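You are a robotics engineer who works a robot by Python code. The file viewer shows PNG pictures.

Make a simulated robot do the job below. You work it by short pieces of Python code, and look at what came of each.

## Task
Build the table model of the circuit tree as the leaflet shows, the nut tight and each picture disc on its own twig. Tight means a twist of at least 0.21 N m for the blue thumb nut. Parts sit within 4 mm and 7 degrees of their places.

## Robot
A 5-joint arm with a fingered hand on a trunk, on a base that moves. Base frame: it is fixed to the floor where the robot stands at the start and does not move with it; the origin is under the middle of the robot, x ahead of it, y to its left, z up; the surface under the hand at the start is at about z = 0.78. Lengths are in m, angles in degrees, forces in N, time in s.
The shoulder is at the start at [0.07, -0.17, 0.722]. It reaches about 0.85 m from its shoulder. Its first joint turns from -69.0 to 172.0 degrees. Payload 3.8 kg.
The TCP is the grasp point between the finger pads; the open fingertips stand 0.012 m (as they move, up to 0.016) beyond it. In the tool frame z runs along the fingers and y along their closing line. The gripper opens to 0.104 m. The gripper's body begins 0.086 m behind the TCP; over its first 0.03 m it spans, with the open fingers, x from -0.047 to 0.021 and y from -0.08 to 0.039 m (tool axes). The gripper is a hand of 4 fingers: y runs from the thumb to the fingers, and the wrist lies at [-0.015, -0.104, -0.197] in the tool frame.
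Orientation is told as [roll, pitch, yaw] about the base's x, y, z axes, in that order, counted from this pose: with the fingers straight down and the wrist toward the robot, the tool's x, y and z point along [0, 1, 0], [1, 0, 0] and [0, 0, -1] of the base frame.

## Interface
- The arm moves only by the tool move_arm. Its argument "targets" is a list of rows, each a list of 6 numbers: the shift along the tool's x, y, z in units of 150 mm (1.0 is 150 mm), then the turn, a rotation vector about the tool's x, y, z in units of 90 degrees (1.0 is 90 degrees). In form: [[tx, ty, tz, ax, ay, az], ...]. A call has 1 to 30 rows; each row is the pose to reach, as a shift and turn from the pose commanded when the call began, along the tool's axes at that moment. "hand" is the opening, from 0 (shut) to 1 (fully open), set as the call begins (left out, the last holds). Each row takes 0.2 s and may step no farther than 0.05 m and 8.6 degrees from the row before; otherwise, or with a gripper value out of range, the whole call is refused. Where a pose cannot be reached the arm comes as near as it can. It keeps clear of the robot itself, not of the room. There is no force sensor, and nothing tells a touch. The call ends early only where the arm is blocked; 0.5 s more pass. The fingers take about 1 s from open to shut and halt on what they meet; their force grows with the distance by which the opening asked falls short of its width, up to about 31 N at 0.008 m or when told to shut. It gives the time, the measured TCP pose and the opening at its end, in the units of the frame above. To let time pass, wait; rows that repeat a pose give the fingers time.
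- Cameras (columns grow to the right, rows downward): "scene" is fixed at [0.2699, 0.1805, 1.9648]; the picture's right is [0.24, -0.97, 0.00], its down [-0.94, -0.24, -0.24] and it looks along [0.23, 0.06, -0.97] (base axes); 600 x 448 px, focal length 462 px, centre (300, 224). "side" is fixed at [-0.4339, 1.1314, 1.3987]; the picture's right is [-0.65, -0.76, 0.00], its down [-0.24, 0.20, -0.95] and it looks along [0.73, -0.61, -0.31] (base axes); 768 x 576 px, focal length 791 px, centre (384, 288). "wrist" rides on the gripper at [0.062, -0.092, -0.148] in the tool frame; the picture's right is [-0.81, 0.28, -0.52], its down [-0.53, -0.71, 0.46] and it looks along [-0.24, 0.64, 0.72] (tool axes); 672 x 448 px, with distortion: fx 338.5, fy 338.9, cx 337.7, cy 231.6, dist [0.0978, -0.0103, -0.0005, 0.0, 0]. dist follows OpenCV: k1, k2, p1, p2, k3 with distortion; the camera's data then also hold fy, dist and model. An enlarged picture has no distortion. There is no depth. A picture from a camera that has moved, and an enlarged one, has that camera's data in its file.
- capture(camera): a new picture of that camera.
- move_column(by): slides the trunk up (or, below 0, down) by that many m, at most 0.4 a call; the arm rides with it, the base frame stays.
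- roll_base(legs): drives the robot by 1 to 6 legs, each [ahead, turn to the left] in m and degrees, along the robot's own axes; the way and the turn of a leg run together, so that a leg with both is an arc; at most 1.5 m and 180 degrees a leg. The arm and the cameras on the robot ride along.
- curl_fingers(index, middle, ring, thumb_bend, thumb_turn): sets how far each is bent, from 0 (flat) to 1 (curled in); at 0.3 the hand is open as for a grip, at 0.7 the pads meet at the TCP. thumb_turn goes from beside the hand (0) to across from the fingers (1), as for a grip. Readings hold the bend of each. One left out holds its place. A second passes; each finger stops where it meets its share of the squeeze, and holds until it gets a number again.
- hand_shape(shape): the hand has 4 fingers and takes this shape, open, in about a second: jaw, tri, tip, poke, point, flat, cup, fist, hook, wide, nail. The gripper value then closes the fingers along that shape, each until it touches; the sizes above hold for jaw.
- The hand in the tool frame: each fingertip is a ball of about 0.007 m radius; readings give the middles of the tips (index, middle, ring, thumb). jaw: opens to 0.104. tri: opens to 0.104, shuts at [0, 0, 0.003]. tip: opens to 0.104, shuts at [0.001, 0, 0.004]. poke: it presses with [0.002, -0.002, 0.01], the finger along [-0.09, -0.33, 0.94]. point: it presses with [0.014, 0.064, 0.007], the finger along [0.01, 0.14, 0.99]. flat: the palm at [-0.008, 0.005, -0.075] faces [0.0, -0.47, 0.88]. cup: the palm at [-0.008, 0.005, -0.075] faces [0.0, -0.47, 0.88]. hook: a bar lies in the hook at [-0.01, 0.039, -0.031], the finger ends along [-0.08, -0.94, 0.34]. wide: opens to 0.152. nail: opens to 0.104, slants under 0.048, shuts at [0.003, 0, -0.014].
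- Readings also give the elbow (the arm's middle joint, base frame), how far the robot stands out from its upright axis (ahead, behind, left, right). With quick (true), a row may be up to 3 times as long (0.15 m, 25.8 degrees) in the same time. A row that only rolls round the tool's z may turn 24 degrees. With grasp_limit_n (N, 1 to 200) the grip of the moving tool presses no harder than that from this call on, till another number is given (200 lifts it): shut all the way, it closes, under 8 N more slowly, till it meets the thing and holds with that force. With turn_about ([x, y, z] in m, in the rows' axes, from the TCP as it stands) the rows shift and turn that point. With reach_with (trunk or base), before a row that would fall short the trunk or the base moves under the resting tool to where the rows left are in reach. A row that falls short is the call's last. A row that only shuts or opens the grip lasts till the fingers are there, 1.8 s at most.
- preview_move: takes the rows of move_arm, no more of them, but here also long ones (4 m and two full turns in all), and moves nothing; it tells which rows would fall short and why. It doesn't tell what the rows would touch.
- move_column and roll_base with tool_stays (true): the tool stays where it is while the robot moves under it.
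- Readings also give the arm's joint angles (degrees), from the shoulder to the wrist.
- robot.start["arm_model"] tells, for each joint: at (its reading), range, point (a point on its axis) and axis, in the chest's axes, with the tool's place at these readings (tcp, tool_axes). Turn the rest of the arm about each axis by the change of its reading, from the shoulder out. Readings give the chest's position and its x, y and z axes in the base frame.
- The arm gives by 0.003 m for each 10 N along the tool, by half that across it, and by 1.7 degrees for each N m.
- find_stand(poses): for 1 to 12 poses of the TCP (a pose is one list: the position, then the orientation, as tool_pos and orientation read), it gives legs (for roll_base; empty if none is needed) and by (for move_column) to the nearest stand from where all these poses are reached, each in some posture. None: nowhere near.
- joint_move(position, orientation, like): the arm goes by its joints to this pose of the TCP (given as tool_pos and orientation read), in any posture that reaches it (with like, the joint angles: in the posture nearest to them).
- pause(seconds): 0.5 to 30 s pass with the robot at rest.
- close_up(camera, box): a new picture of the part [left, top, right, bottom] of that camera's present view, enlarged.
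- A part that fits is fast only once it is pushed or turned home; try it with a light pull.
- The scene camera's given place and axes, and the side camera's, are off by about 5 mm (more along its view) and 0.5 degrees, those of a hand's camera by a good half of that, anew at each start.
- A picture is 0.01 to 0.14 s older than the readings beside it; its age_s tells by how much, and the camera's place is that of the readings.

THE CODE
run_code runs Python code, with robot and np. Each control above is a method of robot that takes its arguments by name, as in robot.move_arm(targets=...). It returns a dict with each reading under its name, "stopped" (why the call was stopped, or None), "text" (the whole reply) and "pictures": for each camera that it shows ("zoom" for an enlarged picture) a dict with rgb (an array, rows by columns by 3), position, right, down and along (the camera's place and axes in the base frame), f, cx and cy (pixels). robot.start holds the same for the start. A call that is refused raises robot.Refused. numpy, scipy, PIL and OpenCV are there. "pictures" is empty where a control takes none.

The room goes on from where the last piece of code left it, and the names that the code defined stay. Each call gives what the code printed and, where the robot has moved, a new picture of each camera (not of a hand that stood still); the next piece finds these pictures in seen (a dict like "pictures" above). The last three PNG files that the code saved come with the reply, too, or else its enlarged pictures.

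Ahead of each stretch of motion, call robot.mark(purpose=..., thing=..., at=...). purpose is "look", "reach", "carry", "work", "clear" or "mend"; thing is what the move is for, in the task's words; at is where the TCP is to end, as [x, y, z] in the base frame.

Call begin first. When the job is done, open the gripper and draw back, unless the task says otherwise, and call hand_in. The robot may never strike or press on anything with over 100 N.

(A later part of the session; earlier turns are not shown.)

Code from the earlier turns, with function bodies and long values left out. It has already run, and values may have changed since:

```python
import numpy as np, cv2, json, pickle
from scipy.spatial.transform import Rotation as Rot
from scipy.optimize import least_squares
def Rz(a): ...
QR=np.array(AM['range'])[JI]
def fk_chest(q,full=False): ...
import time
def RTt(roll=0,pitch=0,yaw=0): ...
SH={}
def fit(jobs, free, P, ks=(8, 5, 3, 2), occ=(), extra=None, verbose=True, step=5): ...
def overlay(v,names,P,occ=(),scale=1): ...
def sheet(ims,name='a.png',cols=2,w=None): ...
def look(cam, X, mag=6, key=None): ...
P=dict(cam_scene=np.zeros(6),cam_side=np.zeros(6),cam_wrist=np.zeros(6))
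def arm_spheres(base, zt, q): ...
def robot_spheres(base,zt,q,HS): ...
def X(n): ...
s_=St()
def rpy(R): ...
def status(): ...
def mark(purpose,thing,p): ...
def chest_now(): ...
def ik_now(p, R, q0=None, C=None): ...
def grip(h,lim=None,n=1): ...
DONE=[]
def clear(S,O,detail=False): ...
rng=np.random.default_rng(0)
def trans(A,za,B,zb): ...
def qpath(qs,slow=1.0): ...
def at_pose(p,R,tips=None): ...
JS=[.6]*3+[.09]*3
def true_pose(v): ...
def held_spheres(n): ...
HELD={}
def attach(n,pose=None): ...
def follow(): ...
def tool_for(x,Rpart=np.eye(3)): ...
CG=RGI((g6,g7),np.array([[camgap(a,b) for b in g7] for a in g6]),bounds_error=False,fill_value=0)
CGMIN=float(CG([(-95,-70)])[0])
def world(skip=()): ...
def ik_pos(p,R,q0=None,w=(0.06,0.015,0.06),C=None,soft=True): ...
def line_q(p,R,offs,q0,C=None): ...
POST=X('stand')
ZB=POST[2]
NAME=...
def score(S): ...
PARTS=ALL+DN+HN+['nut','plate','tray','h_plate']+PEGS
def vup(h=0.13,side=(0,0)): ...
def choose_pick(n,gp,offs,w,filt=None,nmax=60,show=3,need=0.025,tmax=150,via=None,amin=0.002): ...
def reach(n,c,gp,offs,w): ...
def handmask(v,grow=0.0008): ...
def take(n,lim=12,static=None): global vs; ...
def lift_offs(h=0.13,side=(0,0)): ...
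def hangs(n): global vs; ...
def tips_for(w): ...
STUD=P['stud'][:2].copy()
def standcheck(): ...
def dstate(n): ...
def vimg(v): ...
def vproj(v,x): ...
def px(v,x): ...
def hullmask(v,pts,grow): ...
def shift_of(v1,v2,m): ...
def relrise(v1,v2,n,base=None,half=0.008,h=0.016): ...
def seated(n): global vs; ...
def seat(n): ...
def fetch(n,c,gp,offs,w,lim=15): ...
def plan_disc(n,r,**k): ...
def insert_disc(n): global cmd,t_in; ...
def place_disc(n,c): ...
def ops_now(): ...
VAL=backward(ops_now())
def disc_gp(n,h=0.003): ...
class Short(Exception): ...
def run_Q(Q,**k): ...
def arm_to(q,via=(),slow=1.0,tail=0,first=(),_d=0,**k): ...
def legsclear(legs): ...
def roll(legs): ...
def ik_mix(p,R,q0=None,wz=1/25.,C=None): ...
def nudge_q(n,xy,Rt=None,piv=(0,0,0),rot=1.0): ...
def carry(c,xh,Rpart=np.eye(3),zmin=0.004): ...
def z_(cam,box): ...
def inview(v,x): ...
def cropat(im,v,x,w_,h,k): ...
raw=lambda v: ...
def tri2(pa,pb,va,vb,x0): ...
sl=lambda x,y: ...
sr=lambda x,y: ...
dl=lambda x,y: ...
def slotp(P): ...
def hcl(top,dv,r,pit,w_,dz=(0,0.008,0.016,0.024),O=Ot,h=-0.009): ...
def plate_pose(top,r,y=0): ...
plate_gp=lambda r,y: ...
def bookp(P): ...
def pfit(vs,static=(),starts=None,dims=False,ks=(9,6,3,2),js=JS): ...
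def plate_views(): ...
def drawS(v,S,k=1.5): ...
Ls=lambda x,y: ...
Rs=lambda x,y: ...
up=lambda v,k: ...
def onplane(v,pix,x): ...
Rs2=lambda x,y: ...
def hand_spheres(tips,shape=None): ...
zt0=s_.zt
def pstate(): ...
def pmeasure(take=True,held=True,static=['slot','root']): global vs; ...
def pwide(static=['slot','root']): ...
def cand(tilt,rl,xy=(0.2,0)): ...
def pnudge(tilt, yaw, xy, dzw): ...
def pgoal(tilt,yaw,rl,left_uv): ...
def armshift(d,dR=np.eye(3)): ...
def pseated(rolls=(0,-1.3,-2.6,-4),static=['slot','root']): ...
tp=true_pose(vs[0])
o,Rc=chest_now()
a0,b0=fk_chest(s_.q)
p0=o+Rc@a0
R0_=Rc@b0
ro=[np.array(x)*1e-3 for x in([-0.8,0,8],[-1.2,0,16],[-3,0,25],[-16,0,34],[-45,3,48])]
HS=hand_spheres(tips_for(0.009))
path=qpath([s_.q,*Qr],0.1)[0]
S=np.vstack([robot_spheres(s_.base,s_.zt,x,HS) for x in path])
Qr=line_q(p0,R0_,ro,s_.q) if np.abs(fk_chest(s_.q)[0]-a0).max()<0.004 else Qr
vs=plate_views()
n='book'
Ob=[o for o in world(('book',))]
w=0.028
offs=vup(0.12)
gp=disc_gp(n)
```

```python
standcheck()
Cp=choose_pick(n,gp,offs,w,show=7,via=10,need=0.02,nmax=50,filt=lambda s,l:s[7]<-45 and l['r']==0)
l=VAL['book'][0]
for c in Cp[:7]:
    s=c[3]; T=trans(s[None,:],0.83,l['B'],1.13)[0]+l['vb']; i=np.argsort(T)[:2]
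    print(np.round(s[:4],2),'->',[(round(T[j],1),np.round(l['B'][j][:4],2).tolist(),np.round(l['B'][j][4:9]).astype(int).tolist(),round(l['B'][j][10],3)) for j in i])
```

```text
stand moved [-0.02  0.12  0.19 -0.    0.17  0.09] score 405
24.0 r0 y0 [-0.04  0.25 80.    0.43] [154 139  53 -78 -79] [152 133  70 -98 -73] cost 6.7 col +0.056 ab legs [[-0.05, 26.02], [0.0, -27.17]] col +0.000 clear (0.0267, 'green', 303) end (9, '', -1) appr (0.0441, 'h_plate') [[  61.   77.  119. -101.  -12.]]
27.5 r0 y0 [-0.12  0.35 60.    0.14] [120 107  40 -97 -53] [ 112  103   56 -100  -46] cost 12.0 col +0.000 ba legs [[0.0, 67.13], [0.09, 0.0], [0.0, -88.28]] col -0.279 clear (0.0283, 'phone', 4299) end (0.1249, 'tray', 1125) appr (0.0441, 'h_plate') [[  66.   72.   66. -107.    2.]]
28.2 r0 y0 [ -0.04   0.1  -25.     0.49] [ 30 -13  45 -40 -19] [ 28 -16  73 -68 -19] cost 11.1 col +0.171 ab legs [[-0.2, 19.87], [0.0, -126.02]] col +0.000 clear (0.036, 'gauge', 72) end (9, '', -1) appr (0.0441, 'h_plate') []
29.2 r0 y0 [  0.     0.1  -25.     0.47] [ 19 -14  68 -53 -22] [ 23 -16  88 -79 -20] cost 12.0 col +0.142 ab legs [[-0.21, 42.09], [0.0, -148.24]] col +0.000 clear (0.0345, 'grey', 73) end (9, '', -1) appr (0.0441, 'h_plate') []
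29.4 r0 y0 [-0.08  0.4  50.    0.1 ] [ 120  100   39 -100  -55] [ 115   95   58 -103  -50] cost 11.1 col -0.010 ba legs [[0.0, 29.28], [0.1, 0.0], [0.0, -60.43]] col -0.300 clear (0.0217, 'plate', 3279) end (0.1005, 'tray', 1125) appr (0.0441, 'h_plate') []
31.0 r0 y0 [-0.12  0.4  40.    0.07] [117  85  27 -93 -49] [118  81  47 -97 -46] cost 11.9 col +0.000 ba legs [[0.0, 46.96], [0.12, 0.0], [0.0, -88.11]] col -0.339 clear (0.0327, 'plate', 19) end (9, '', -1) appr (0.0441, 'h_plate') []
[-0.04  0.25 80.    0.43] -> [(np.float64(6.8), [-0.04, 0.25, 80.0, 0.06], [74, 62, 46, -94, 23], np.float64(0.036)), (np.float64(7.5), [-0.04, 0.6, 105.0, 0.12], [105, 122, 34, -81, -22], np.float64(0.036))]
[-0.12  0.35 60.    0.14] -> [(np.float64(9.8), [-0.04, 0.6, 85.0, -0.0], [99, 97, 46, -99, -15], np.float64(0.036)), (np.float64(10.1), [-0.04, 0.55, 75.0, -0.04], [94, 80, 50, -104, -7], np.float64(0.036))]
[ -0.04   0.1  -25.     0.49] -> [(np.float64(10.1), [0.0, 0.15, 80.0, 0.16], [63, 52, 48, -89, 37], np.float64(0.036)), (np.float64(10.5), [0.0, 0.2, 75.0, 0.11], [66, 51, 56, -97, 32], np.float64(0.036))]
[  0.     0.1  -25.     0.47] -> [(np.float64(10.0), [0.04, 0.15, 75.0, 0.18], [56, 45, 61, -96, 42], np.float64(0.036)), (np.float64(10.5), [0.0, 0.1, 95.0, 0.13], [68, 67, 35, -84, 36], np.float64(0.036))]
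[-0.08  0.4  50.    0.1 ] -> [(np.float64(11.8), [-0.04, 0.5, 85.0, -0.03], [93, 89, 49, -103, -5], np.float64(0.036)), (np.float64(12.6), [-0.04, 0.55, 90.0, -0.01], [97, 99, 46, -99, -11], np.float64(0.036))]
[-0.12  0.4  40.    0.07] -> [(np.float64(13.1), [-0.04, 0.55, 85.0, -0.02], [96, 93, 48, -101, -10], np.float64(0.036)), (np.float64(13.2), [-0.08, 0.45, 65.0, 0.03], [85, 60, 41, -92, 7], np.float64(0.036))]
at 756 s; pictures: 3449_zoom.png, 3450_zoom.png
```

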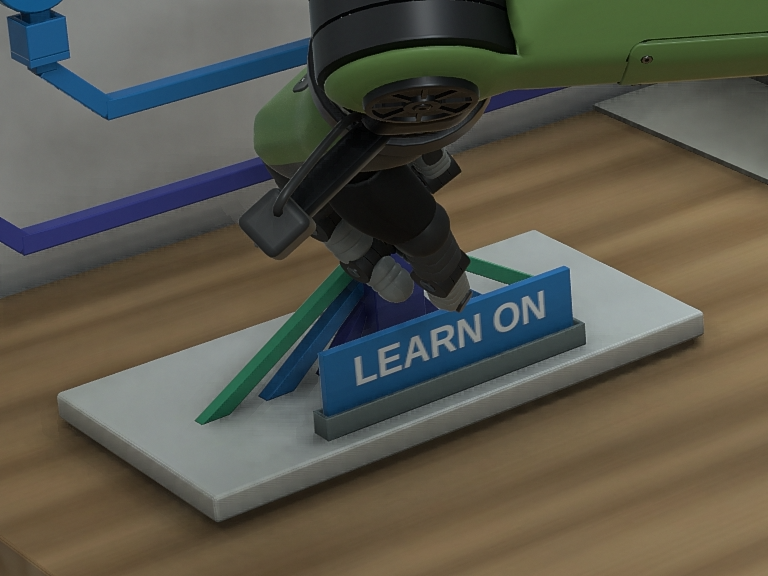

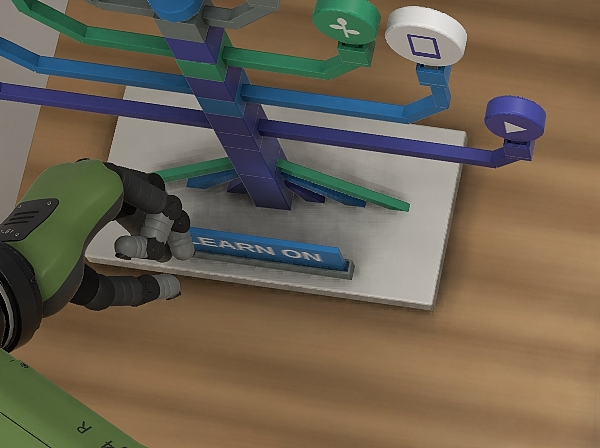

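```python
pg,Rg=gp(0,0); Rb_=RTt(0,0,-2.5); pb_=POST+[0,0,0.306+0.003]-Rb_@np.array([0,0,0.0037])
b0=np.array(s_.base); rowsA=[]
for back,turn in((0,0),(-0.02,0),(-0.04,0),(-0.06,0),(0,-5),(0,-10),(-0.03,-5),(-0.03,-10)):
    h=np.radians(b0[2]+turn/2); B=np.array([b0[0]+back*np.cos(h),b0[1]+back*np.sin(h),b0[2]+turn]); Cb=(np.array([B[0],B[1],0]),Rz(B[2]))
    q,zq,e=ik_now(pg,Rg,[154,139,53,-78,-79],C=Cb); q2,zq2,e2=ik_now(pb_,Rb_,[74,62,46,-94,23],C=Cb)
    E_=[]
    for d in([0.006,0,0],[-0.006,0,0],[0,0.006,0],[0,-0.006,0],[0,0,1],[0,0,-1]):
        C2=(np.array([B[0]+d[0],B[1]+d[1],pg[2]-zq]),Rz(B[2]+d[2])); E_.append(np.abs(ik_pos(pg,Rg,q,C=C2,soft=False)[1]).max())
    print(back,turn,np.round(B,3),'pick',np.round(q),'zt %.3f'%(pg[2]-zq),'e %.1f'%e,'sens %.1f'%max(E_),'CG %.3f'%CG([q[3:5]])[0],'| place',np.round(q2),'zt %.3f'%(pb_[2]-zq2),'e %.1f'%e2, clear(arm_spheres(B,pb_[2]-zq2,q2)[2],Ob)[:2])
    rowsA.append(np.r_[B,-zq,q,20,0.1])
print(QR,CGMIN)
```

```text
0 0 [-0.044  0.303 81.15 ] pick [137. 136.  57. -92. -67.] zt 1.131 e 7.3 sens 7.2 CG 0.049 | place [ 77.  68.  48. -98.  20.] zt 1.133 e 0.0 (0.0601, 'shelf')
-0.02 0 [-0.047  0.283 81.15 ] pick [139. 134.  61. -95. -68.] zt 1.127 e 2.2 sens 3.2 CG 0.044 | place [ 76.  66.  46. -95.  22.] zt 1.152 e 0.0 (0.0601, 'shelf')
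-0.04 0 [-0.05   0.263 81.15 ] pick [148. 137.  56. -85. -74.] zt 1.220 e 0.0 sens 1.6 CG 0.057 | place [ 74.  65.  43. -92.  24.] zt 1.174 e 0.0 (0.0601, 'shelf')
-0.06 0 [-0.053  0.244 81.15 ] pick [152. 139.  52. -77. -77.] zt 1.280 e 0.0 sens 1.6 CG 0.066 | place [ 72.  63.  40. -88.  27.] zt 1.202 e 0.0 (0.0601, 'shelf')
0 -5 [-0.044  0.303 76.15 ] pick [145. 135.  50. -84. -75.] zt 1.213 e 0.0 sens 1.6 CG 0.058 | place [ 75.  62.  50. -98.  22.] zt 1.149 e 0.0 (0.0601, 'shelf')
0 -10 [-0.044  0.303 71.15 ] pick [148. 136.  32. -67. -81.] zt 1.310 e 0.0 sens 1.5 CG 0.076 | place [ 73.  55.  51. -96.  24.] zt 1.174 e 0.0 (0.0601, 'shelf')
-0.03 -5 [-0.05   0.274 76.15 ] pick [151. 137.  42. -71. -80.] zt 1.300 e 0.0 sens 1.6 CG 0.072 | place [ 73.  59.  46. -92.  25.] zt 1.187 e 0.0 (0.0601, 'shelf')
-0.03 -10 [-0.051  0.274 71.15 ] pick [151. 137.  27. -59. -84.] zt 1.358 e 0.0 sens 1.5 CG 0.083 | place [ 69.  53.  46. -90.  28.] zt 1.223 e 0.0 (0.0601, 'shelf')
[[ -66.  170.]
 [ -23.  147.]
 [   2.  144.]
 [-115.  115.]
 [-172.  172.]] 0.04400410834627933
at 756 s; pictures: none, as the robot has not moved
```

```python
rowsA=[];rowsB=[]
for turn in(-5.5,-6,-7):
    B=np.array([b0[0],b0[1],b0[2]+turn]); Cb=(np.array([B[0],B[1],0]),Rz(B[2]))
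    q,zq,e=ik_now(pg,Rg,[146,135,46,-80,-76],C=Cb); q2,zq2,e2=ik_now(pb_,Rb_,[74,62,46,-94,23],C=Cb)
    rowsA.append(np.r_[B,-zq,q,20,0.1]); rowsB.append(np.r_[B,-zq2,q2,20,0.1])
VALbook=VAL['book']; VAL['book']=[dict(r=0,y=0,A=np.array(rowsA),B=np.array(rowsB),va=np.zeros(3),vb=np.zeros(3))]
Cp=choose_pick(n,gp,offs,w,show=7,via=40,need=0.022,nmax=50)
```

```text
10.8 r0 y0 [-0.04  0.3  75.65  0.39] [145 135  47 -81 -76] [139 130  59 -99 -68] cost 3.7 col -0.000 ab legs [[0.0, -5.5]] col +0.000 clear (0.0277, 'lens', 380) end (9, '', -1) appr (0.0441, 'h_plate') [[118.  70. 127. -82.  -9.]]
11.4 r0 y0 [-0.04  0.3  74.15  0.43] [147 135  42 -76 -78] [144 130  57 -96 -72] cost 4.0 col +0.000 ab legs [[0.0, -7.0]] col +0.035 clear (0.026, 'lens', 304) end (0.0547, 'book', 58) appr (0.0441, 'h_plate') [[ 83.  75. 120. -84. -11.]]
at 756 s; pictures: none, as the robot has not moved
```

```python
c=Cp[0]; qp=c[6]; HS=hand_spheres(tips_for(w)); Ow=world()
def evalvia(via,qe=qp,HS=HS,O=Ow):
    Q=qpath([s_.q,*via,qe],0.4)[0]; T=np.array([arm_spheres(s_.base,s_.zt,x)[0] for x in Q]); L=np.linalg.norm(np.diff(T,axis=0),axis=1).sum()
    cl=clear(np.vstack([robot_spheres(s_.base,s_.zt,x,HS) for x in Q]),O); Q=np.array(Q)
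    return L,np.abs(np.diff(Q,axis=0)).sum(),cl,T,CG(Q[:,3:5]).min()
L,Jt,cl,T,cg=evalvia(c[4]['via']); print(round(L,2),round(Jt),cl,cg,np.round(T[::max(1,len(T)//10)],2).tolist())
best=(L+Jt/400,c[4]['via'][0]); t0=time.time()
while time.time()-t0<40:
    v=np.clip(best[1]+rng.normal(0,1,5)*[10,7,10,7,8],QR[:,0]+10,QR[:,1]-10); L,Jt,cl,T,cg=evalvia([v])
    if cl[0]>0.025 and cg>CGMIN and L+Jt/400<best[0]: best=(L+Jt/400,v)
L,Jt,cl,T,cg=evalvia([best[1]]); print(np.round(best[1]),round(L,2),round(Jt),cl,cg,np.round(T[::max(1,len(T)//10)],2).tolist())
```

```text
2.1 470 (0.0327, 'plate', 22) 0.039880352460672404 [[0.69, 0.56, 0.87], [0.68, 0.7, 1.02], [0.65, 0.75, 1.22], [0.6, 0.72, 1.41], [0.55, 0.6, 1.57], [0.49, 0.43, 1.66], [0.47, 0.22, 1.65], [0.54, 0.07, 1.55], [0.61, -0.03, 1.38], [0.63, -0.09, 1.19], [0.58, -0.09, 0.99]]
[118.  70. 127. -82.  -9.] 2.1 470 (0.0327, 'plate', 22) 0.039880352460672404 [[0.69, 0.56, 0.87], [0.68, 0.7, 1.02], [0.65, 0.75, 1.22], [0.6, 0.72, 1.41], [0.55, 0.6, 1.57], [0.49, 0.43, 1.66], [0.47, 0.22, 1.65], [0.54, 0.07, 1.55], [0.61, -0.03, 1.38], [0.63, -0.09, 1.19], [0.58, -0.09, 0.99]]
at 756 s; pictures: none, as the robot has not moved
```

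```python
def cart_path(qe,pts,N=12,q0=None):
    from scipy.interpolate import make_interp_spline
    q0=s_.q if q0 is None else q0; o,Rc=chest_now(); f=lambda q:o+Rc@fk_chest(q)[0]
    Pp=np.array([f(q0),*pts,f(qe)]); d=np.r_[0,np.cumsum(np.linalg.norm(np.diff(Pp,axis=0),axis=1))]; sp=make_interp_spline(d/d[-1],Pp,k=min(3,len(Pp)-1))
    ts=np.linspace(0,1,N+2)[1:-1]; x0=np.array([q0+(qe-q0)*t for t in ts])
    def res(x):
        Q=np.vstack([q0,x.reshape(-1,5),qe]); r=[np.diff(Q,axis=0).ravel()*0.1,np.diff(Q,2,axis=0).ravel()*0.3]
        r+=[(f(q)-sp(t))*60 for q,t in zip(Q[1:-1],ts)]+[np.maximum(0,CGMIN+0.002-CG(Q[1:-1,3:5]))*500,np.maximum(0,10-np.minimum(Q-QR[:,0],QR[:,1]-Q)).ravel()]
        return np.concatenate(r)
    return list(least_squares(res,x0.ravel(),max_nfev=40).x.reshape(-1,5))
via=cart_path(qp,[[0.60,0.47,0.95],[0.55,0.2,1.0]])
L,Jt,cl,T,cg=evalvia(via); print(round(L,2),round(Jt),cl,cg); print(np.round(via).astype(int).tolist()); print(np.round(T[::max(1,len(T)//10)],2).tolist())
print([np.round(rpy(arm_spheres(s_.base,s_.zt,x)[1])).tolist() for x in via]); print([np.round(arm_spheres(s_.base,s_.zt,x)[2][5,:3],2).tolist() for x in via])
```

```text
0.79 450 (0.0004, 'phone', 2065) 0.039880352460672425
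[[31, 52, 51, -100, 33], [42, 53, 35, -105, 18], [50, 56, 21, -106, 6], [55, 61, 12, -106, -5], [62, 68, 10, -106, -12], [74, 80, 10, -106, -18], [91, 95, 9, -106, -23], [105, 108, 10, -106, -27], [114, 117, 12, -106, -32], [119, 123, 19, -106, -38], [124, 126, 31, -105, -45], [131, 129, 45, -102, -55]]
[[0.69, 0.56, 0.87], [0.68, 0.53, 0.88], [0.66, 0.5, 0.9], [0.64, 0.44, 0.92], [0.67, 0.37, 0.99], [0.69, 0.28, 1.05], [0.67, 0.19, 1.05], [0.62, 0.11, 1.0], [0.58, 0.02, 0.96], [0.58, -0.05, 0.96]]
[[-37.0, 10.0, -4.0], [-44.0, 28.0, -9.0], [-49.0, 42.0, -11.0], [-49.0, 51.0, -11.0], [-38.0, 53.0, -4.0], [-18.0, 50.0, 5.0], [5.0, 43.0, 12.0], [23.0, 38.0, 15.0], [31.0, 34.0, 16.0], [30.0, 28.0, 12.0], [24.0, 19.0, 8.0], [14.0, 9.0, 4.0]]
[[0.42, 0.43, 1.07], [0.43, 0.46, 1.1], [0.44, 0.47, 1.13], [0.45, 0.45, 1.16], [0.47, 0.42, 1.2], [0.47, 0.36, 1.24], [0.46, 0.26, 1.26], [0.44, 0.19, 1.23], [0.41, 0.15, 1.19], [0.39, 0.13, 1.17], [0.38, 0.12, 1.14], [0.37, 0.13, 1.11]]
at 756 s; pictures: none, as the robot has not moved
```

```python
Otree=[o for o in Ow]
def costv(V):
    L,Jt,cl,T,cg=evalvia(list(V)); return L+Jt/300+40*max(0,0.03-cl[0])+40*max(0,0.0398-cg),L,Jt,cl,T
starts=[np.array([via[3],via[8]],float),np.array([[50,55,95,-95,25],[110,100,100,-95,-35.]]),np.array([[55,50,70,-100,20],[110,95,60,-100,-30.]]),np.array([[40,80,110,-80,30],[100,120,100,-85,-30.]])]
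res_=[]
for V in starts:
    b=(costv(V)[0],V); t0=time.time(); sg=1.0; k=0
    while time.time()-t0<35:
        k+=1; U=np.clip(b[1]+rng.normal(0,1,(2,5))*[9,7,11,6,8]*rng.choice([0.25,0.5,1.0]),QR[:,0]+10,QR[:,1]-10); cc=costv(U)[0]
        if cc<b[0]: b=(cc,U)
    cc,L,Jt,cl,T=costv(b[1]); res_.append(b); print(k,round(cc,2),round(L,2),round(Jt),cl,np.round(b[1]).astype(int).tolist(),np.round(T[::max(1,len(T)//6)],2).tolist())
```

```text
314 3.67 0.88 416 (-0.0052, 'grey', 1179) [[68, 68, 23, -104, -4], [107, 112, 23, -104, -18]] [[0.69, 0.56, 0.87], [0.7, 0.48, 0.92], [0.72, 0.43, 1.05], [0.74, 0.28, 1.12], [0.7, 0.12, 1.09], [0.62, 0.01, 0.99], [0.57, -0.08, 0.95]]
226 3.0 1.64 406 (0.0309, 'shelf', 5119) [[25, 68, 103, -99, 40], [99, 79, 104, -100, -32]] [[0.69, 0.56, 0.87], [0.67, 0.64, 1.11], [0.67, 0.58, 1.36], [0.66, 0.38, 1.52], [0.66, 0.14, 1.46], [0.66, -0.03, 1.26], [0.59, -0.09, 1.02]]
314 3.82 1.23 355 (-0.0051, 'grey', 798) [[64, 78, 58, -104, 35], [86, 85, 57, -95, -18]] [[0.69, 0.56, 0.87], [0.76, 0.54, 1.06], [0.79, 0.43, 1.23], [0.8, 0.34, 1.3], [0.77, 0.14, 1.29], [0.7, -0.02, 1.18], [0.6, -0.09, 1.02]]
188 2.98 1.56 426 (0.0321, 'shelf', 2959) [[24, 78, 109, -103, 30], [100, 103, 91, -104, -17]] [[0.69, 0.56, 0.87], [0.68, 0.62, 1.12], [0.67, 0.54, 1.36], [0.67, 0.32, 1.49], [0.66, 0.08, 1.41], [0.62, -0.07, 1.2], [0.56, -0.09, 0.95]]
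at 756 s; pictures: none, as the robot has not moved
```

```python
c=list(Cp[0]); c[4]=dict(c[4]); c[4]['via']=tuple(res_[3][1]); c=tuple(c)
tp,err=reach(n,c,gp,offs,w); status()
sheet([overlay(vs[0],['book'],P),overlay(vs[1],['book','h_plate'],P)],cols=2,w=672)
```

```text
rot err [ 0.   -0.05  0.  ] q [145.6 134.9  47.3 -80.8 -75.8] clear {'book': 0.0083}
  selfloc j [ 0.23  0.5  -0.23  0.02 -0.01  0.01] score 108
  rot err [ 0.01 -0.21  0.01] dist [  1.5   0.7 -23.1]
  selfloc j [-0.71  0.2  -0.63  0.02  0.03 -0.01] score 89
  err [ 0.5  1.3 -0.3] rpy [-0.1  0.1 -2.5] tips [[21.6, 10.5, 2.5], [21.7, -7.7, 2.8], [-21.3, 0.9, 3.4]]
t 770.1 tcp [ 523.6 -145.9  833.8] rpy [-0.13  0.07 -2.49] base [-0.045  0.303 75.576] zt 1.2295 q [145.4 134.8  46.9 -80.8 -75.6] w 0.0258 | fk err [-0.1 -0.1  0.3] [-0.25  0.14 -0.07]
at 770 s; pictures: scene, wrist, side, a.png
```

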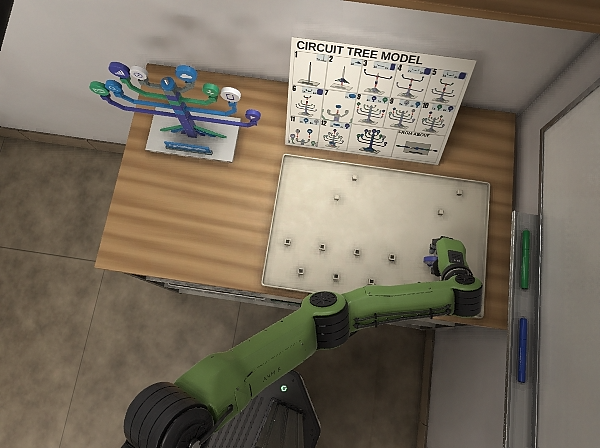

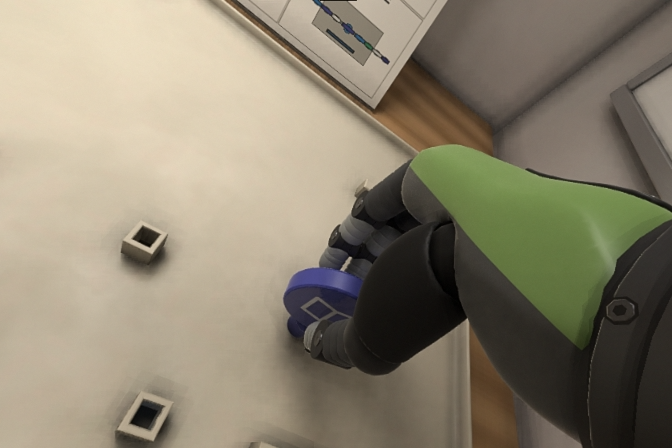

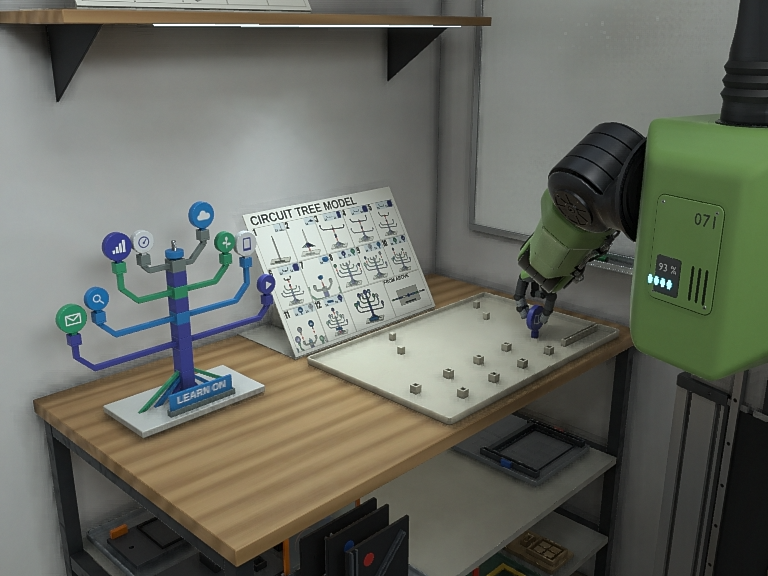

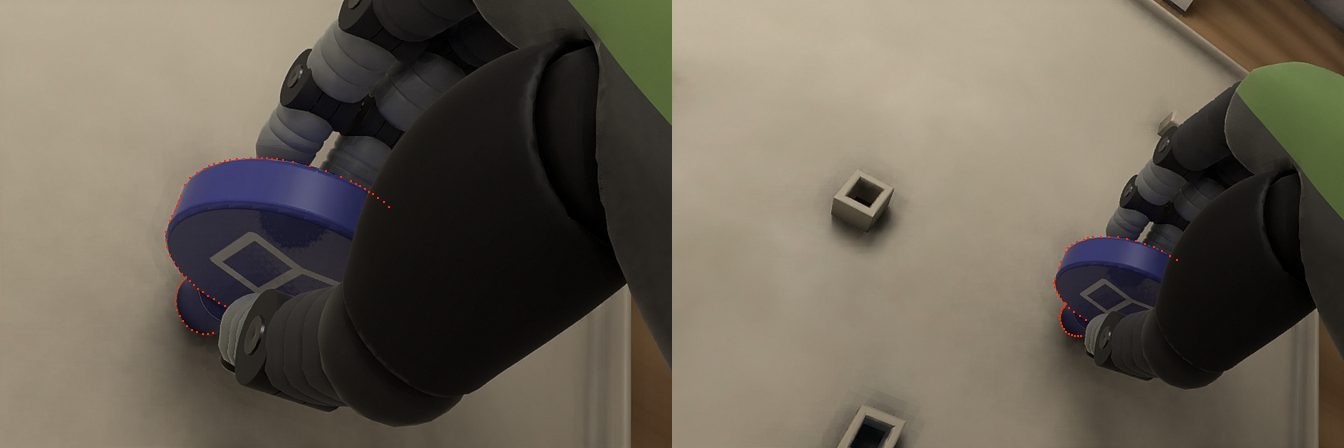

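```python
take(n,lim=15,static=[]); status()
BSEAT=np.r_[STUD*1e-3,ZB+0.306]
Ql=line_q(s_.p,s_.R,lift_offs(0.12),s_.q); print([np.round(rpy(chest_now()[1]@fk_chest(x)[1]),1).tolist() for x in Ql])
xh=BSEAT+[0,0,0.028]; ph,Rh=tool_for(xh); q2,zq2,e2=ik_now(ph,Rh,[74,62,46,-94,23]); print(np.round(q2,1),'col %.3f'%(ph[2]-zq2),e2,np.round(ph,3))
HS=np.vstack([hand_spheres(s_.tips),held_spheres(n)]); Ob=world((n,))
for dz in(0,0.01,0.02,0.03,0.04): print(dz,clear(robot_spheres(s_.base,s_.zt+ph[2]-zq2+dz,q2,HS),Ob),clear(robot_spheres(s_.base,s_.zt+ph[2]-zq2+dz,q2,HS),[o for o in Ob if o[0] in('shelf','bracket')]))
```

```text
closed w 0.0075 part moved [ 0.5 -0.4  0.  -0.1 -0.  -0.1] in hand [-1.5 -0.9  6.6]
t 771.6 tcp [ 523.8 -145.9  833.5] rpy [-0.18  0.08 -2.49] base [-0.045  0.303 75.571] zt 1.2295 q [145.4 134.8  46.8 -80.7 -75.7] w 0.0075 | fk err [-0.1 -0.3  0.4] [-0.24  0.15 -0.15]
[[0.1, -0.2, -2.3], [0.4, -0.4, -2.2], [1.0, -0.9, -1.8], [1.6, -0.9, -1.9]]
[ 75.6  61.   49.9 -97.7  21.4] col -0.050 2.220446049250313e-13 [0.783 0.525 1.134]
0 (0.0167, 'cloud', 81) (0.0366, 'shelf', 10)
0.01 (0.0211, 'cloud', 87) (0.0297, 'shelf', 10)
0.02 (0.0236, 'shelf', 10) (0.0236, 'shelf', 10)
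0.03 (0.0184, 'shelf', 10) (0.0184, 'shelf', 10)
0.04 (0.0144, 'shelf', 10) (0.0144, 'shelf', 10)
at 772 s; pictures: scene, wrist, side, 3516_zoom.png, 3517_zoom.png
```

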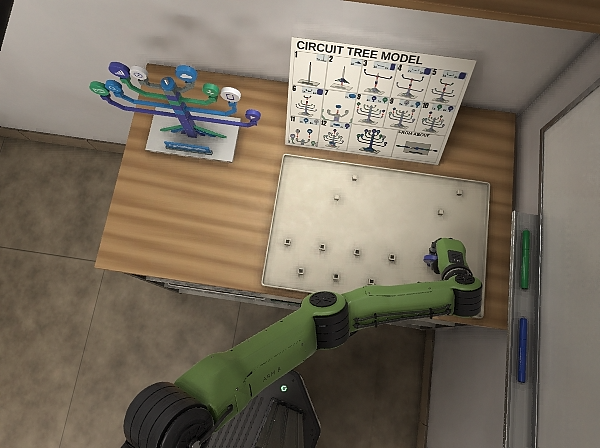

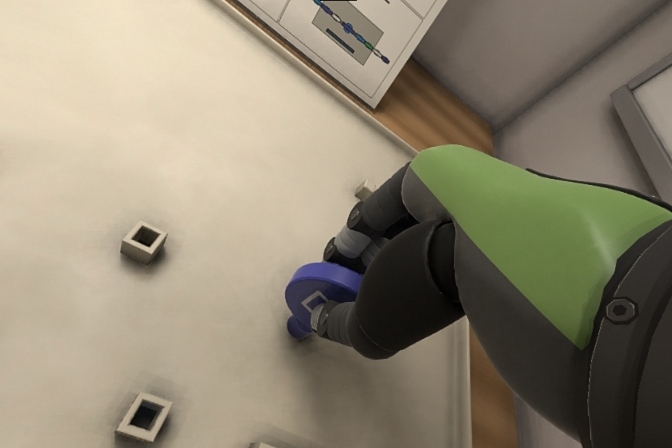

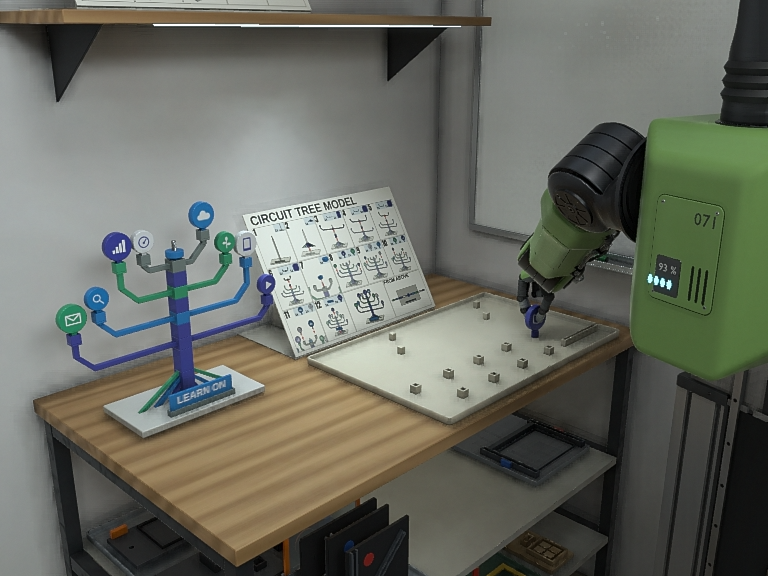

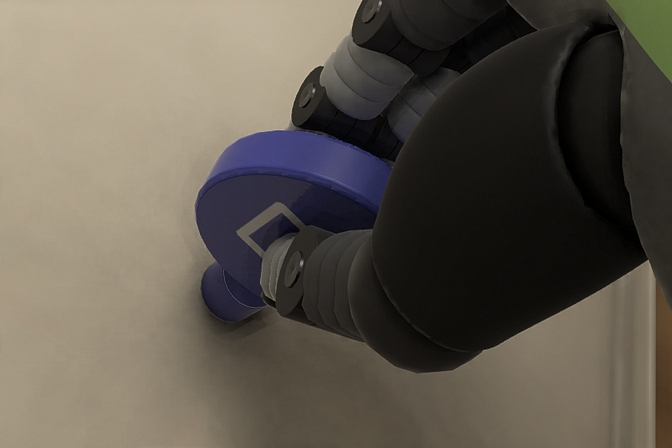

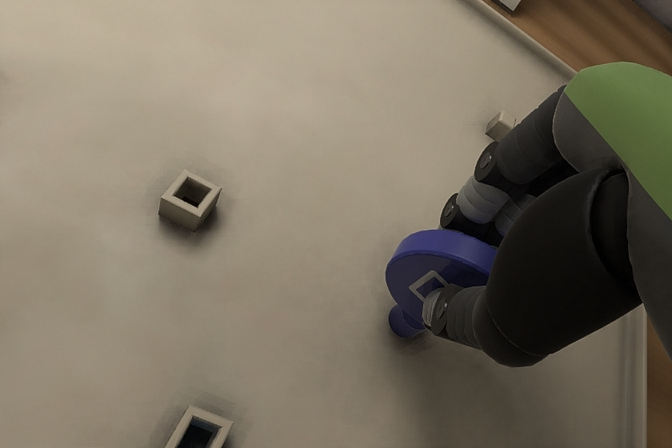

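```python
mark('carry',NAME[n],tool_for(BSEAT)[0])
arm_to(Ql[-1],via=Ql[2:-1],first=Ql[:2],slow=0.7); follow(); assert hangs(n); status()
print(np.round(P[n],1),np.round(HELD['t']*1e3,1),np.round(rpy(HELD['R'].T),1))
sheet([overlay(vs[0],['book'],P),cropat(overlay(vs[1],['book'],P),vs[1],X(n)+[0,0,-0.005],336,224,2),raw(look('scene',[0.522,-0.147,0.79],6)),raw(look('side',[0.522,-0.147,0.79],6))],cols=2,w=672)
xh=BSEAT+[0,0,0.036]; ph,Rh=tool_for(xh); q2,zq2,e2=ik_now(ph,Rh,q2); dzc=ph[2]-zq2; print(np.round(q2,1),dzc)
HS=np.vstack([hand_spheres(s_.tips),held_spheres(n)]); zt0=s_.zt; s_.zt+=dzc
try:
    def costv(V):
        L,Jt,cl,T,cg=evalvia(list(V),q2,HS,Ob); return L+Jt/300+40*max(0,0.0195-cl[0])+40*max(0,0.0398-cg),L,Jt,cl,T
    print('direct',costv([])[:4])
    res_=[]
    for V in [np.array([[110,100,70,-100,-30],[78,62,75,-103,15.]]),np.array([[105,100,90,-100,-25],[70,62,80,-100,20.]]),np.array([[110,105,55,-100,-30],[65,55,60,-102,20.]])]:
        b=(costv(V)[0],V); t0=time.time()
        while time.time()-t0<40:
            U=np.clip(b[1]+rng.normal(0,1,(2,5))*[9,7,11,6,8]*rng.choice([0.25,0.5,1.0]),QR[:,0]+10,QR[:,1]-10); cc=costv(U)[0]
            if cc<b[0]: b=(cc,U)
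        cc,L,Jt,cl,T=costv(b[1]); res_.append(b); print(round(cc,2),round(L,2),round(Jt),cl,np.round(b[1]).astype(int).tolist(),np.round(T[::max(1,len(T)//8)],2).tolist())
finally: s_.zt=zt0
```

```text
in-hand change [ 0.7  0.1 -0.4 -5.6  3.1 -0.5]
Traceback (most recent call last):
  File "code268", line 2, in <module>
    arm_to(Ql[-1],via=Ql[2:-1],first=Ql[:2],slow=0.7); follow(); assert hangs(n); status()
                                                                        ~~~~~^^^
AssertionError
at 774 s; pictures: scene, wrist, side, 3530_zoom.png, 3531_zoom.png, 3532_zoom.png
```

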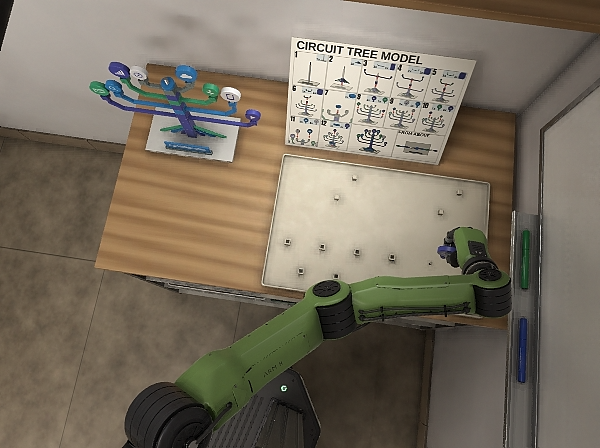

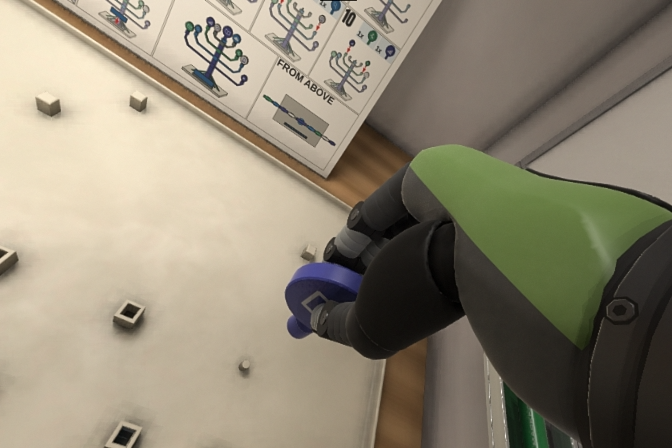

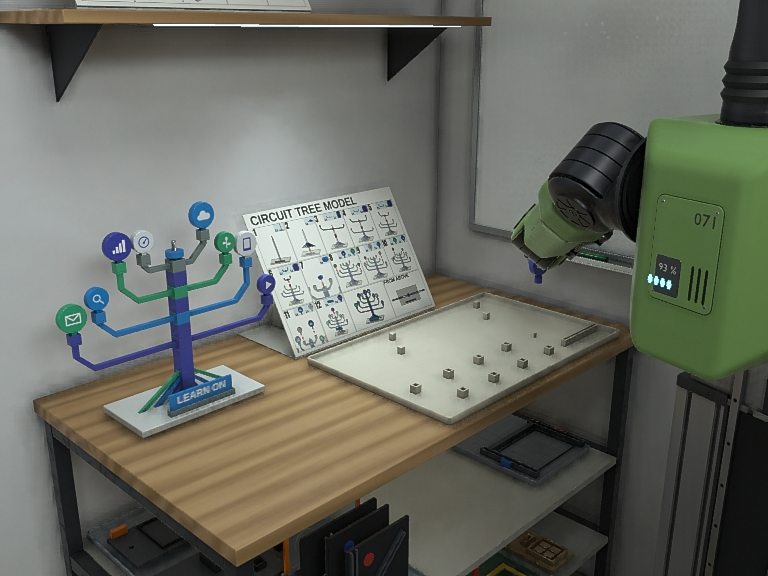

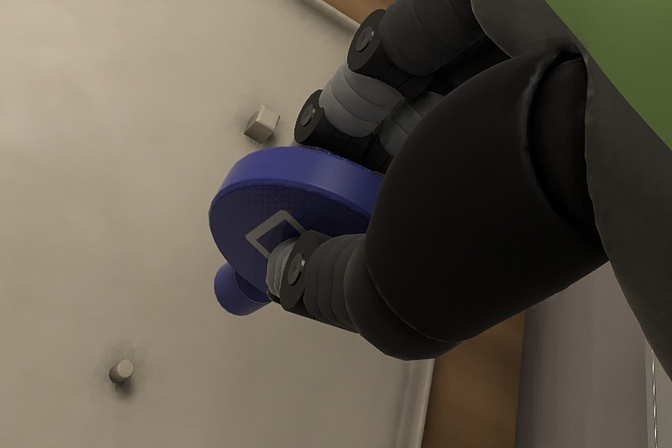

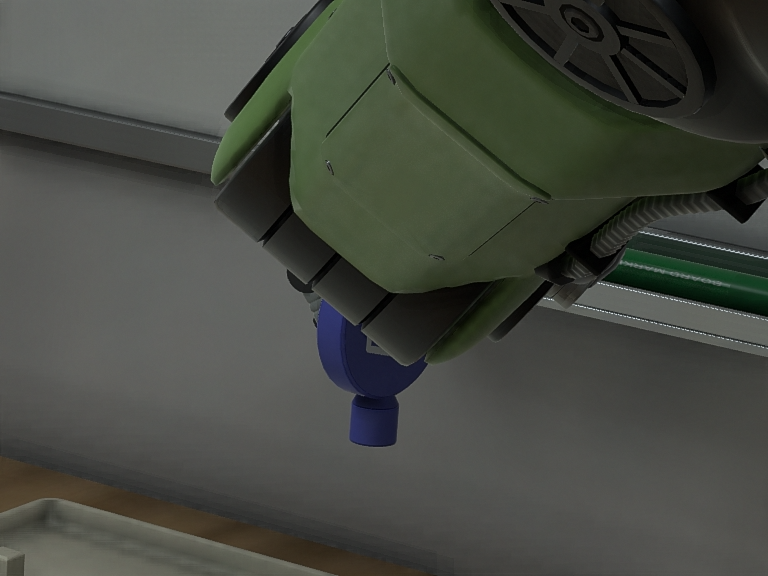

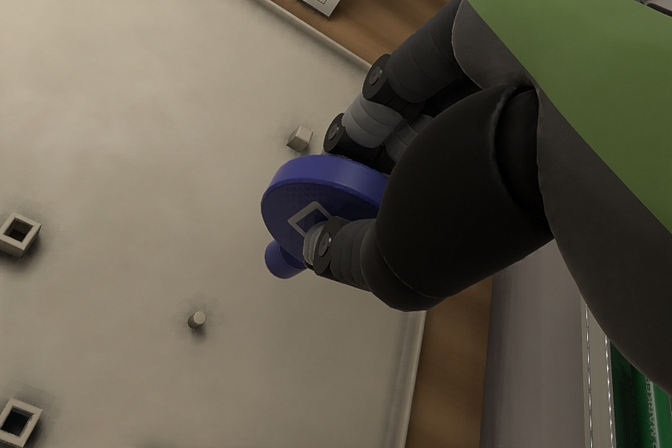

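```python
HELD['t']=np.array([-1.5,-0.9,6.6])*1e-3; HELD['R']=RTt(-0.1,0.08,-2.2).T; follow(); status()
P['j_'+vs[0].key]=np.zeros(6); tp=true_pose(vs[0]); R_=tp[1]@HELD['R']; e=Rot.from_matrix(R_).as_euler('xyz',degrees=True); P[n]=np.r_[(tp[0]+tp[1]@HELD['t'])*1e3,e[2],e[1],e[0]]
sheet([overlay(vs[0],['book'],P),cropat(overlay(vs[1],['book'],P),vs[1],X(n)+[0,0,-0.005],336,224,2)],cols=2,w=672)
xh=BSEAT+[0,0,0.036]; ph,Rh=tool_for(xh); q2,zq2,e2=ik_now(ph,Rh,q2); dzc=ph[2]-zq2; print(np.round(q2,1),dzc)
HS=np.vstack([hand_spheres(s_.tips),held_spheres(n)]); zt0=s_.zt; s_.zt+=dzc
try:
    def costv(V):
        L,Jt,cl,T,cg=evalvia(list(V),q2,HS,Ob); return L+Jt/300+40*max(0,0.0195-cl[0])+40*max(0,0.0398-cg),L,Jt,cl,T
    print('direct',costv([])[:4])
    res_=[]
    for V in [np.array([[110,100,70,-100,-30],[78,62,75,-103,15.]]),np.array([[105,100,90,-100,-25],[70,62,80,-100,20.]]),np.array([[110,105,55,-100,-30],[65,55,60,-102,20.]])]:
        b=(costv(V)[0],V); t0=time.time()
        while time.time()-t0<40:
            U=np.clip(b[1]+rng.normal(0,1,(2,5))*[9,7,11,6,8]*rng.choice([0.25,0.5,1.0]),QR[:,0]+10,QR[:,1]-10); cc=costv(U)[0]
            if cc<b[0]: b=(cc,U)
        cc,L,Jt,cl,T=costv(b[1]); res_.append(b); print(round(cc,2),round(L,2),round(Jt),cl,np.round(b[1]).astype(int).tolist(),np.round(T[::max(1,len(T)//8)],2).tolist())
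finally: s_.zt=zt0
```

```text
t 773.5 tcp [ 522.5 -145.9  953.8] rpy [ 1.45 -1.19 -1.52] base [-0.045  0.303 75.576] zt 1.2295 q [140.  129.8  59.8 -98.6 -69.3] w 0.0074 | fk err [ 0.1 -0.1  0.6] [-0.1   0.08 -0.01]
[ 75.2  60.9  49.3 -97.1  21.7] -0.0399440752691842
direct (np.float64(3.242612911499628), np.float64(0.9564614350021167), np.float64(236.61676788460005), (-0.0174, 'shelf', 4866))
2.59 0.9 276 (0.0008, 'cloud', 5873) [[92, 100, 43, -105, -7], [76, 68, 56, -101, 14]] [[0.52, -0.15, 0.91], [0.57, -0.13, 1.01], [0.62, -0.08, 1.09], [0.68, -0.0, 1.15], [0.73, 0.09, 1.18], [0.77, 0.19, 1.2], [0.79, 0.3, 1.21], [0.79, 0.41, 1.2], [0.78, 0.51, 1.15]]
2.54 1.3 367 (0.0198, 'shelf', 6008) [[110, 99, 92, -103, -7], [64, 71, 107, -105, 4]] [[0.52, -0.15, 0.91], [0.57, -0.14, 1.07], [0.61, -0.09, 1.23], [0.64, 0.01, 1.36], [0.66, 0.15, 1.44], [0.67, 0.32, 1.44], [0.67, 0.47, 1.38], [0.73, 0.54, 1.26], [0.78, 0.52, 1.14]]
2.03 0.88 338 (0.0198, 'cloud', 6114) [[102, 100, 18, -83, -39], [83, 63, 35, -78, 5]] [[0.52, -0.15, 0.91], [0.61, -0.1, 0.96], [0.69, -0.03, 1.0], [0.75, 0.05, 1.03], [0.8, 0.15, 1.07], [0.83, 0.25, 1.1], [0.85, 0.36, 1.12], [0.85, 0.47, 1.13], [0.8, 0.53, 1.14]]
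at 774 s; pictures: a.png
```

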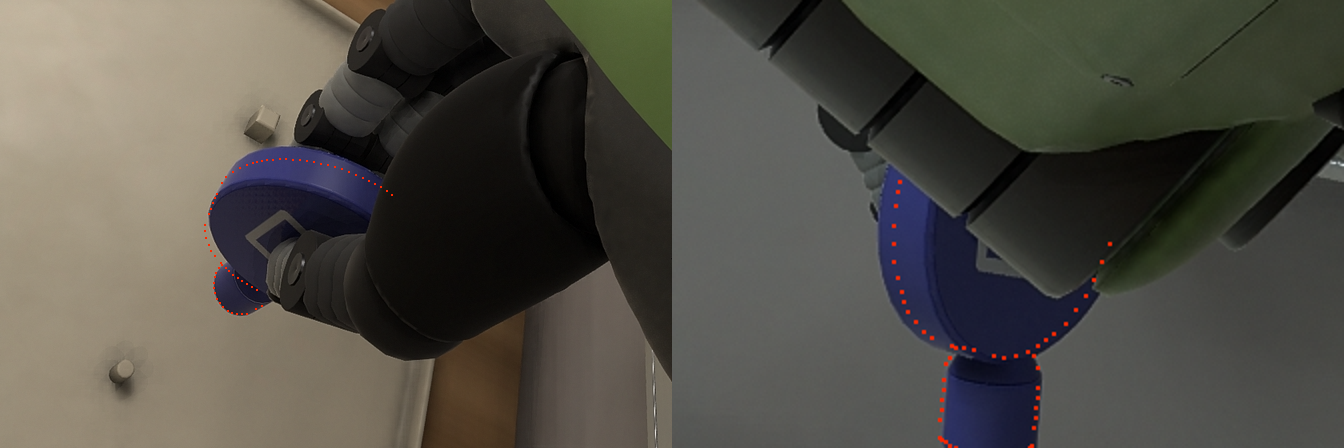

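```python
k=vs[0].key; vs=[vs[0],vs[1],vs[2],handmask(look('scene',X(n),6))]
x0=P[n].copy(); best=None
for d in([0,0,0,-5.6,3,0],[0,0,0,-8,2,0],[0,0,0,-4,1,0],[1,0,0,-6,0,0],[1,0,0,-7,3,0],[1,1,0,-5,2,1],[1,-1,0,-5,2,-1]):
    P[n]=x0+d; P['j_'+k]=np.zeros(6); sc=score(fit([(v,[n]) for v in vs],{n:[2,2,2,4,4,4],'j_'+k:JS},P,ks=(6,4,3,2),occ=PARTS,verbose=False,step=4)); print(round(sc),np.round(P[n]-x0,1))
    if best is None or sc>best[0]: best=(sc,P[n].copy(),P['j_'+k].copy())
P[n],P['j_'+k]=best[1:]; attach(n,true_pose(vs[0])); print(np.round(HELD['t']*1e3,1),np.round(rpy(HELD['R'].T),1),np.round(s_.tips*1e3,1).tolist())
sheet([overlay(vs[0],['book'],P),cropat(overlay(vs[1],['book'],P),vs[1],X(n)+[0,0,-0.015],336,224,2),cropat(overlay(vs[3],['book'],P),vs[3],X(n),336,224,2)],cols=2,w=672)
```

```text
231 [ 0.5  0.7 -0.6 -6.7  2.4 -0.1]
229 [ 0.3  0.8 -0.6 -7.3  2.2 -0.2]
231 [ 0.5  0.7 -0.6 -6.6  2.4 -0.1]
232 [ 0.5  0.8 -0.6 -6.7  2.4 -0.1]
231 [ 0.5  0.7 -0.6 -6.7  2.5 -0.1]
230 [ 0.6  0.7 -0.6 -6.6  2.5 -0.1]
229 [ 0.6  0.7 -0.7 -6.5  2.5 -0.1]
[-1.3  0.4  6.3] [ 0.1 -2.1  4.6] [[7.4, 11.2, 4.4], [-8.8, 8.6, 4.3], [-25.0, -4.5, -66.3], [1.4, -11.9, 3.1]]
at 774 s; pictures: a.png
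```

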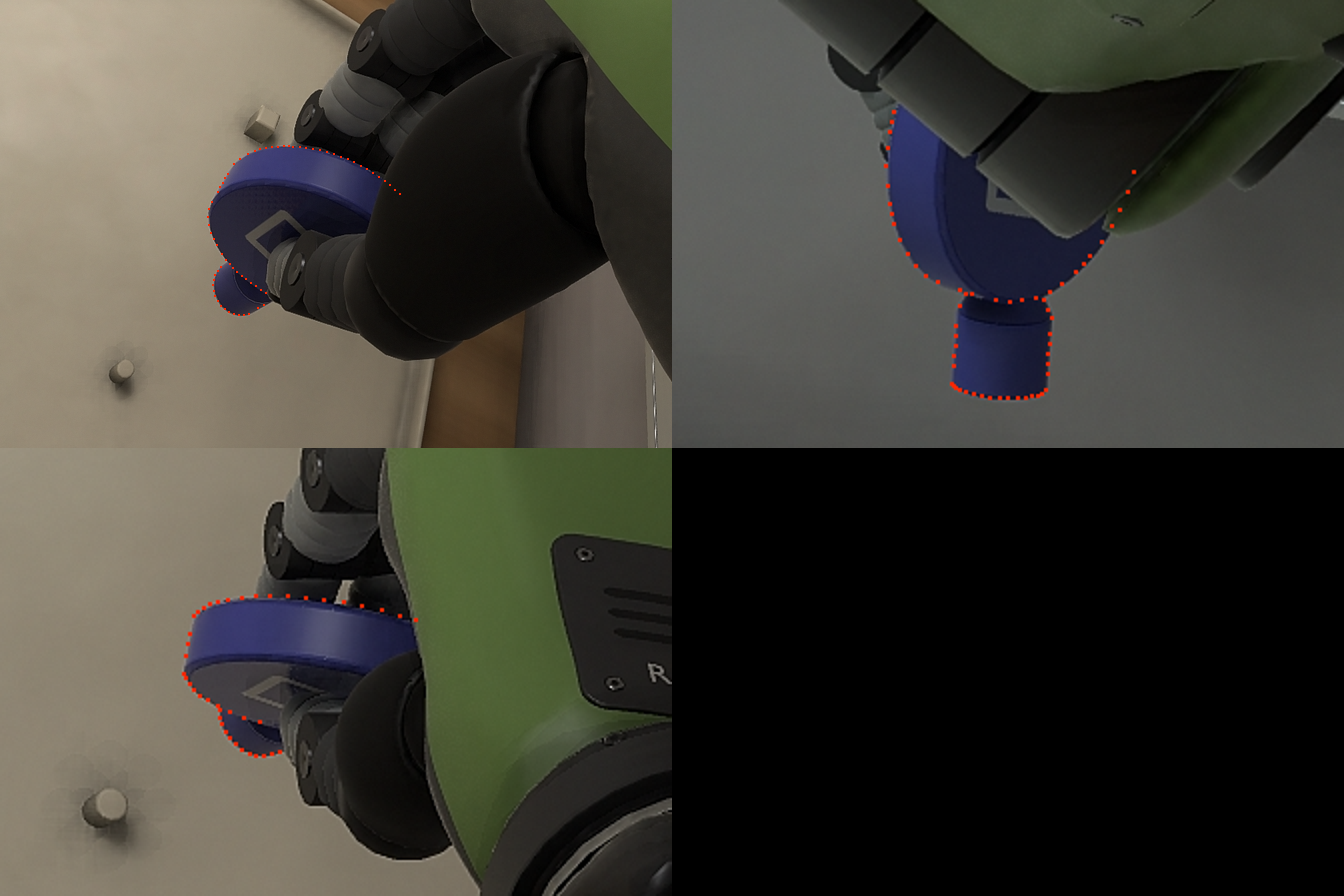

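```python
xh=BSEAT+[0,0,0.036]; ph,Rh=tool_for(xh); q2,zq2,e2=ik_now(ph,Rh,q2); dzc=ph[2]-zq2; print(np.round(q2,1),dzc,e2,CG([q2[3:5]]))
HS=np.vstack([hand_spheres(s_.tips),held_spheres(n)]); zt0=s_.zt; s_.zt+=dzc
print(clear(robot_spheres(s_.base,s_.zt,q2,HS),Ob),clear(robot_spheres(s_.base,s_.zt,s_.q,HS),Ob))
try:
    def costv(V):
        L,Jt,cl,T,cg=evalvia(list(V),q2,HS,Ob); return L+Jt/300+40*max(0,0.0205-cl[0])+40*max(0,0.042-cg),L,Jt,cl,T
    print('direct',costv([])[:4])
    res2=[]
    for V in [res_[1][1],res_[0][1],res_[2][1],np.array([[110,100,60,-100,-30],[70,58,75,-100,20.]])]:
        b=(costv(V)[0],V); t0=time.time()
        while time.time()-t0<40:
            U=np.clip(b[1]+rng.normal(0,1,(2,5))*[9,7,11,6,8]*rng.choice([0.25,0.5,1.0]),QR[:,0]+10,QR[:,1]-10); cc=costv(U)[0]
            if cc<b[0]: b=(cc,U)
        cc,L,Jt,cl,T=costv(b[1]); res2.append(b); print(round(cc,2),round(L,2),round(Jt),cl,np.round(b[1]).astype(int).tolist(),np.round(T[::max(1,len(T)//8)],2).tolist())
finally: s_.zt=zt0
```

```text
[ 80.5  60.8  50.3 -97.2  13.4] -0.07606730651379268 7.771561172376096e-13 [0.0914]
(0.0201, 'cloud', 86) (0.0421, 'table', 99)
direct (np.float64(2.6540437619456516), np.float64(0.9442780604638308), np.float64(222.10103537989278), (-0.001, 'cloud', 6101))
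2.47 1.22 338 (0.0201, 'cloud', 8586) [[110, 99, 92, -104, 3], [71, 75, 102, -105, 6]] [[0.52, -0.15, 0.88], [0.56, -0.14, 0.99], [0.59, -0.11, 1.13], [0.62, -0.05, 1.26], [0.65, 0.06, 1.36], [0.67, 0.2, 1.41], [0.68, 0.35, 1.39], [0.7, 0.47, 1.32], [0.77, 0.52, 1.2]]
2.14 0.91 280 (0.0157, 'shelf', 4444) [[101, 92, 49, -103, 4], [75, 65, 59, -93, 19]] [[0.52, -0.15, 0.88], [0.59, -0.1, 0.95], [0.65, -0.05, 1.03], [0.7, 0.01, 1.11], [0.74, 0.1, 1.16], [0.78, 0.2, 1.19], [0.8, 0.31, 1.21], [0.81, 0.42, 1.19], [0.79, 0.51, 1.16]]
2.05 0.87 315 (0.0201, 'cloud', 5961) [[98, 95, 20, -91, -38], [92, 65, 33, -81, 3]] [[0.52, -0.15, 0.88], [0.6, -0.11, 0.94], [0.67, -0.03, 0.99], [0.73, 0.06, 1.01], [0.77, 0.16, 1.03], [0.81, 0.26, 1.06], [0.83, 0.37, 1.09], [0.84, 0.47, 1.13]]
2.16 0.92 256 (0.0137, 'shelf', 4760) [[106, 101, 48, -105, -4], [81, 61, 56, -95, 0]] [[0.52, -0.15, 0.88], [0.56, -0.12, 0.93], [0.62, -0.07, 1.02], [0.68, -0.01, 1.09], [0.73, 0.07, 1.14], [0.77, 0.17, 1.18], [0.79, 0.28, 1.2], [0.8, 0.39, 1.2], [0.79, 0.5, 1.19], [0.78, 0.52, 1.14]]
at 774 s; pictures: none, as the robot has not moved
```

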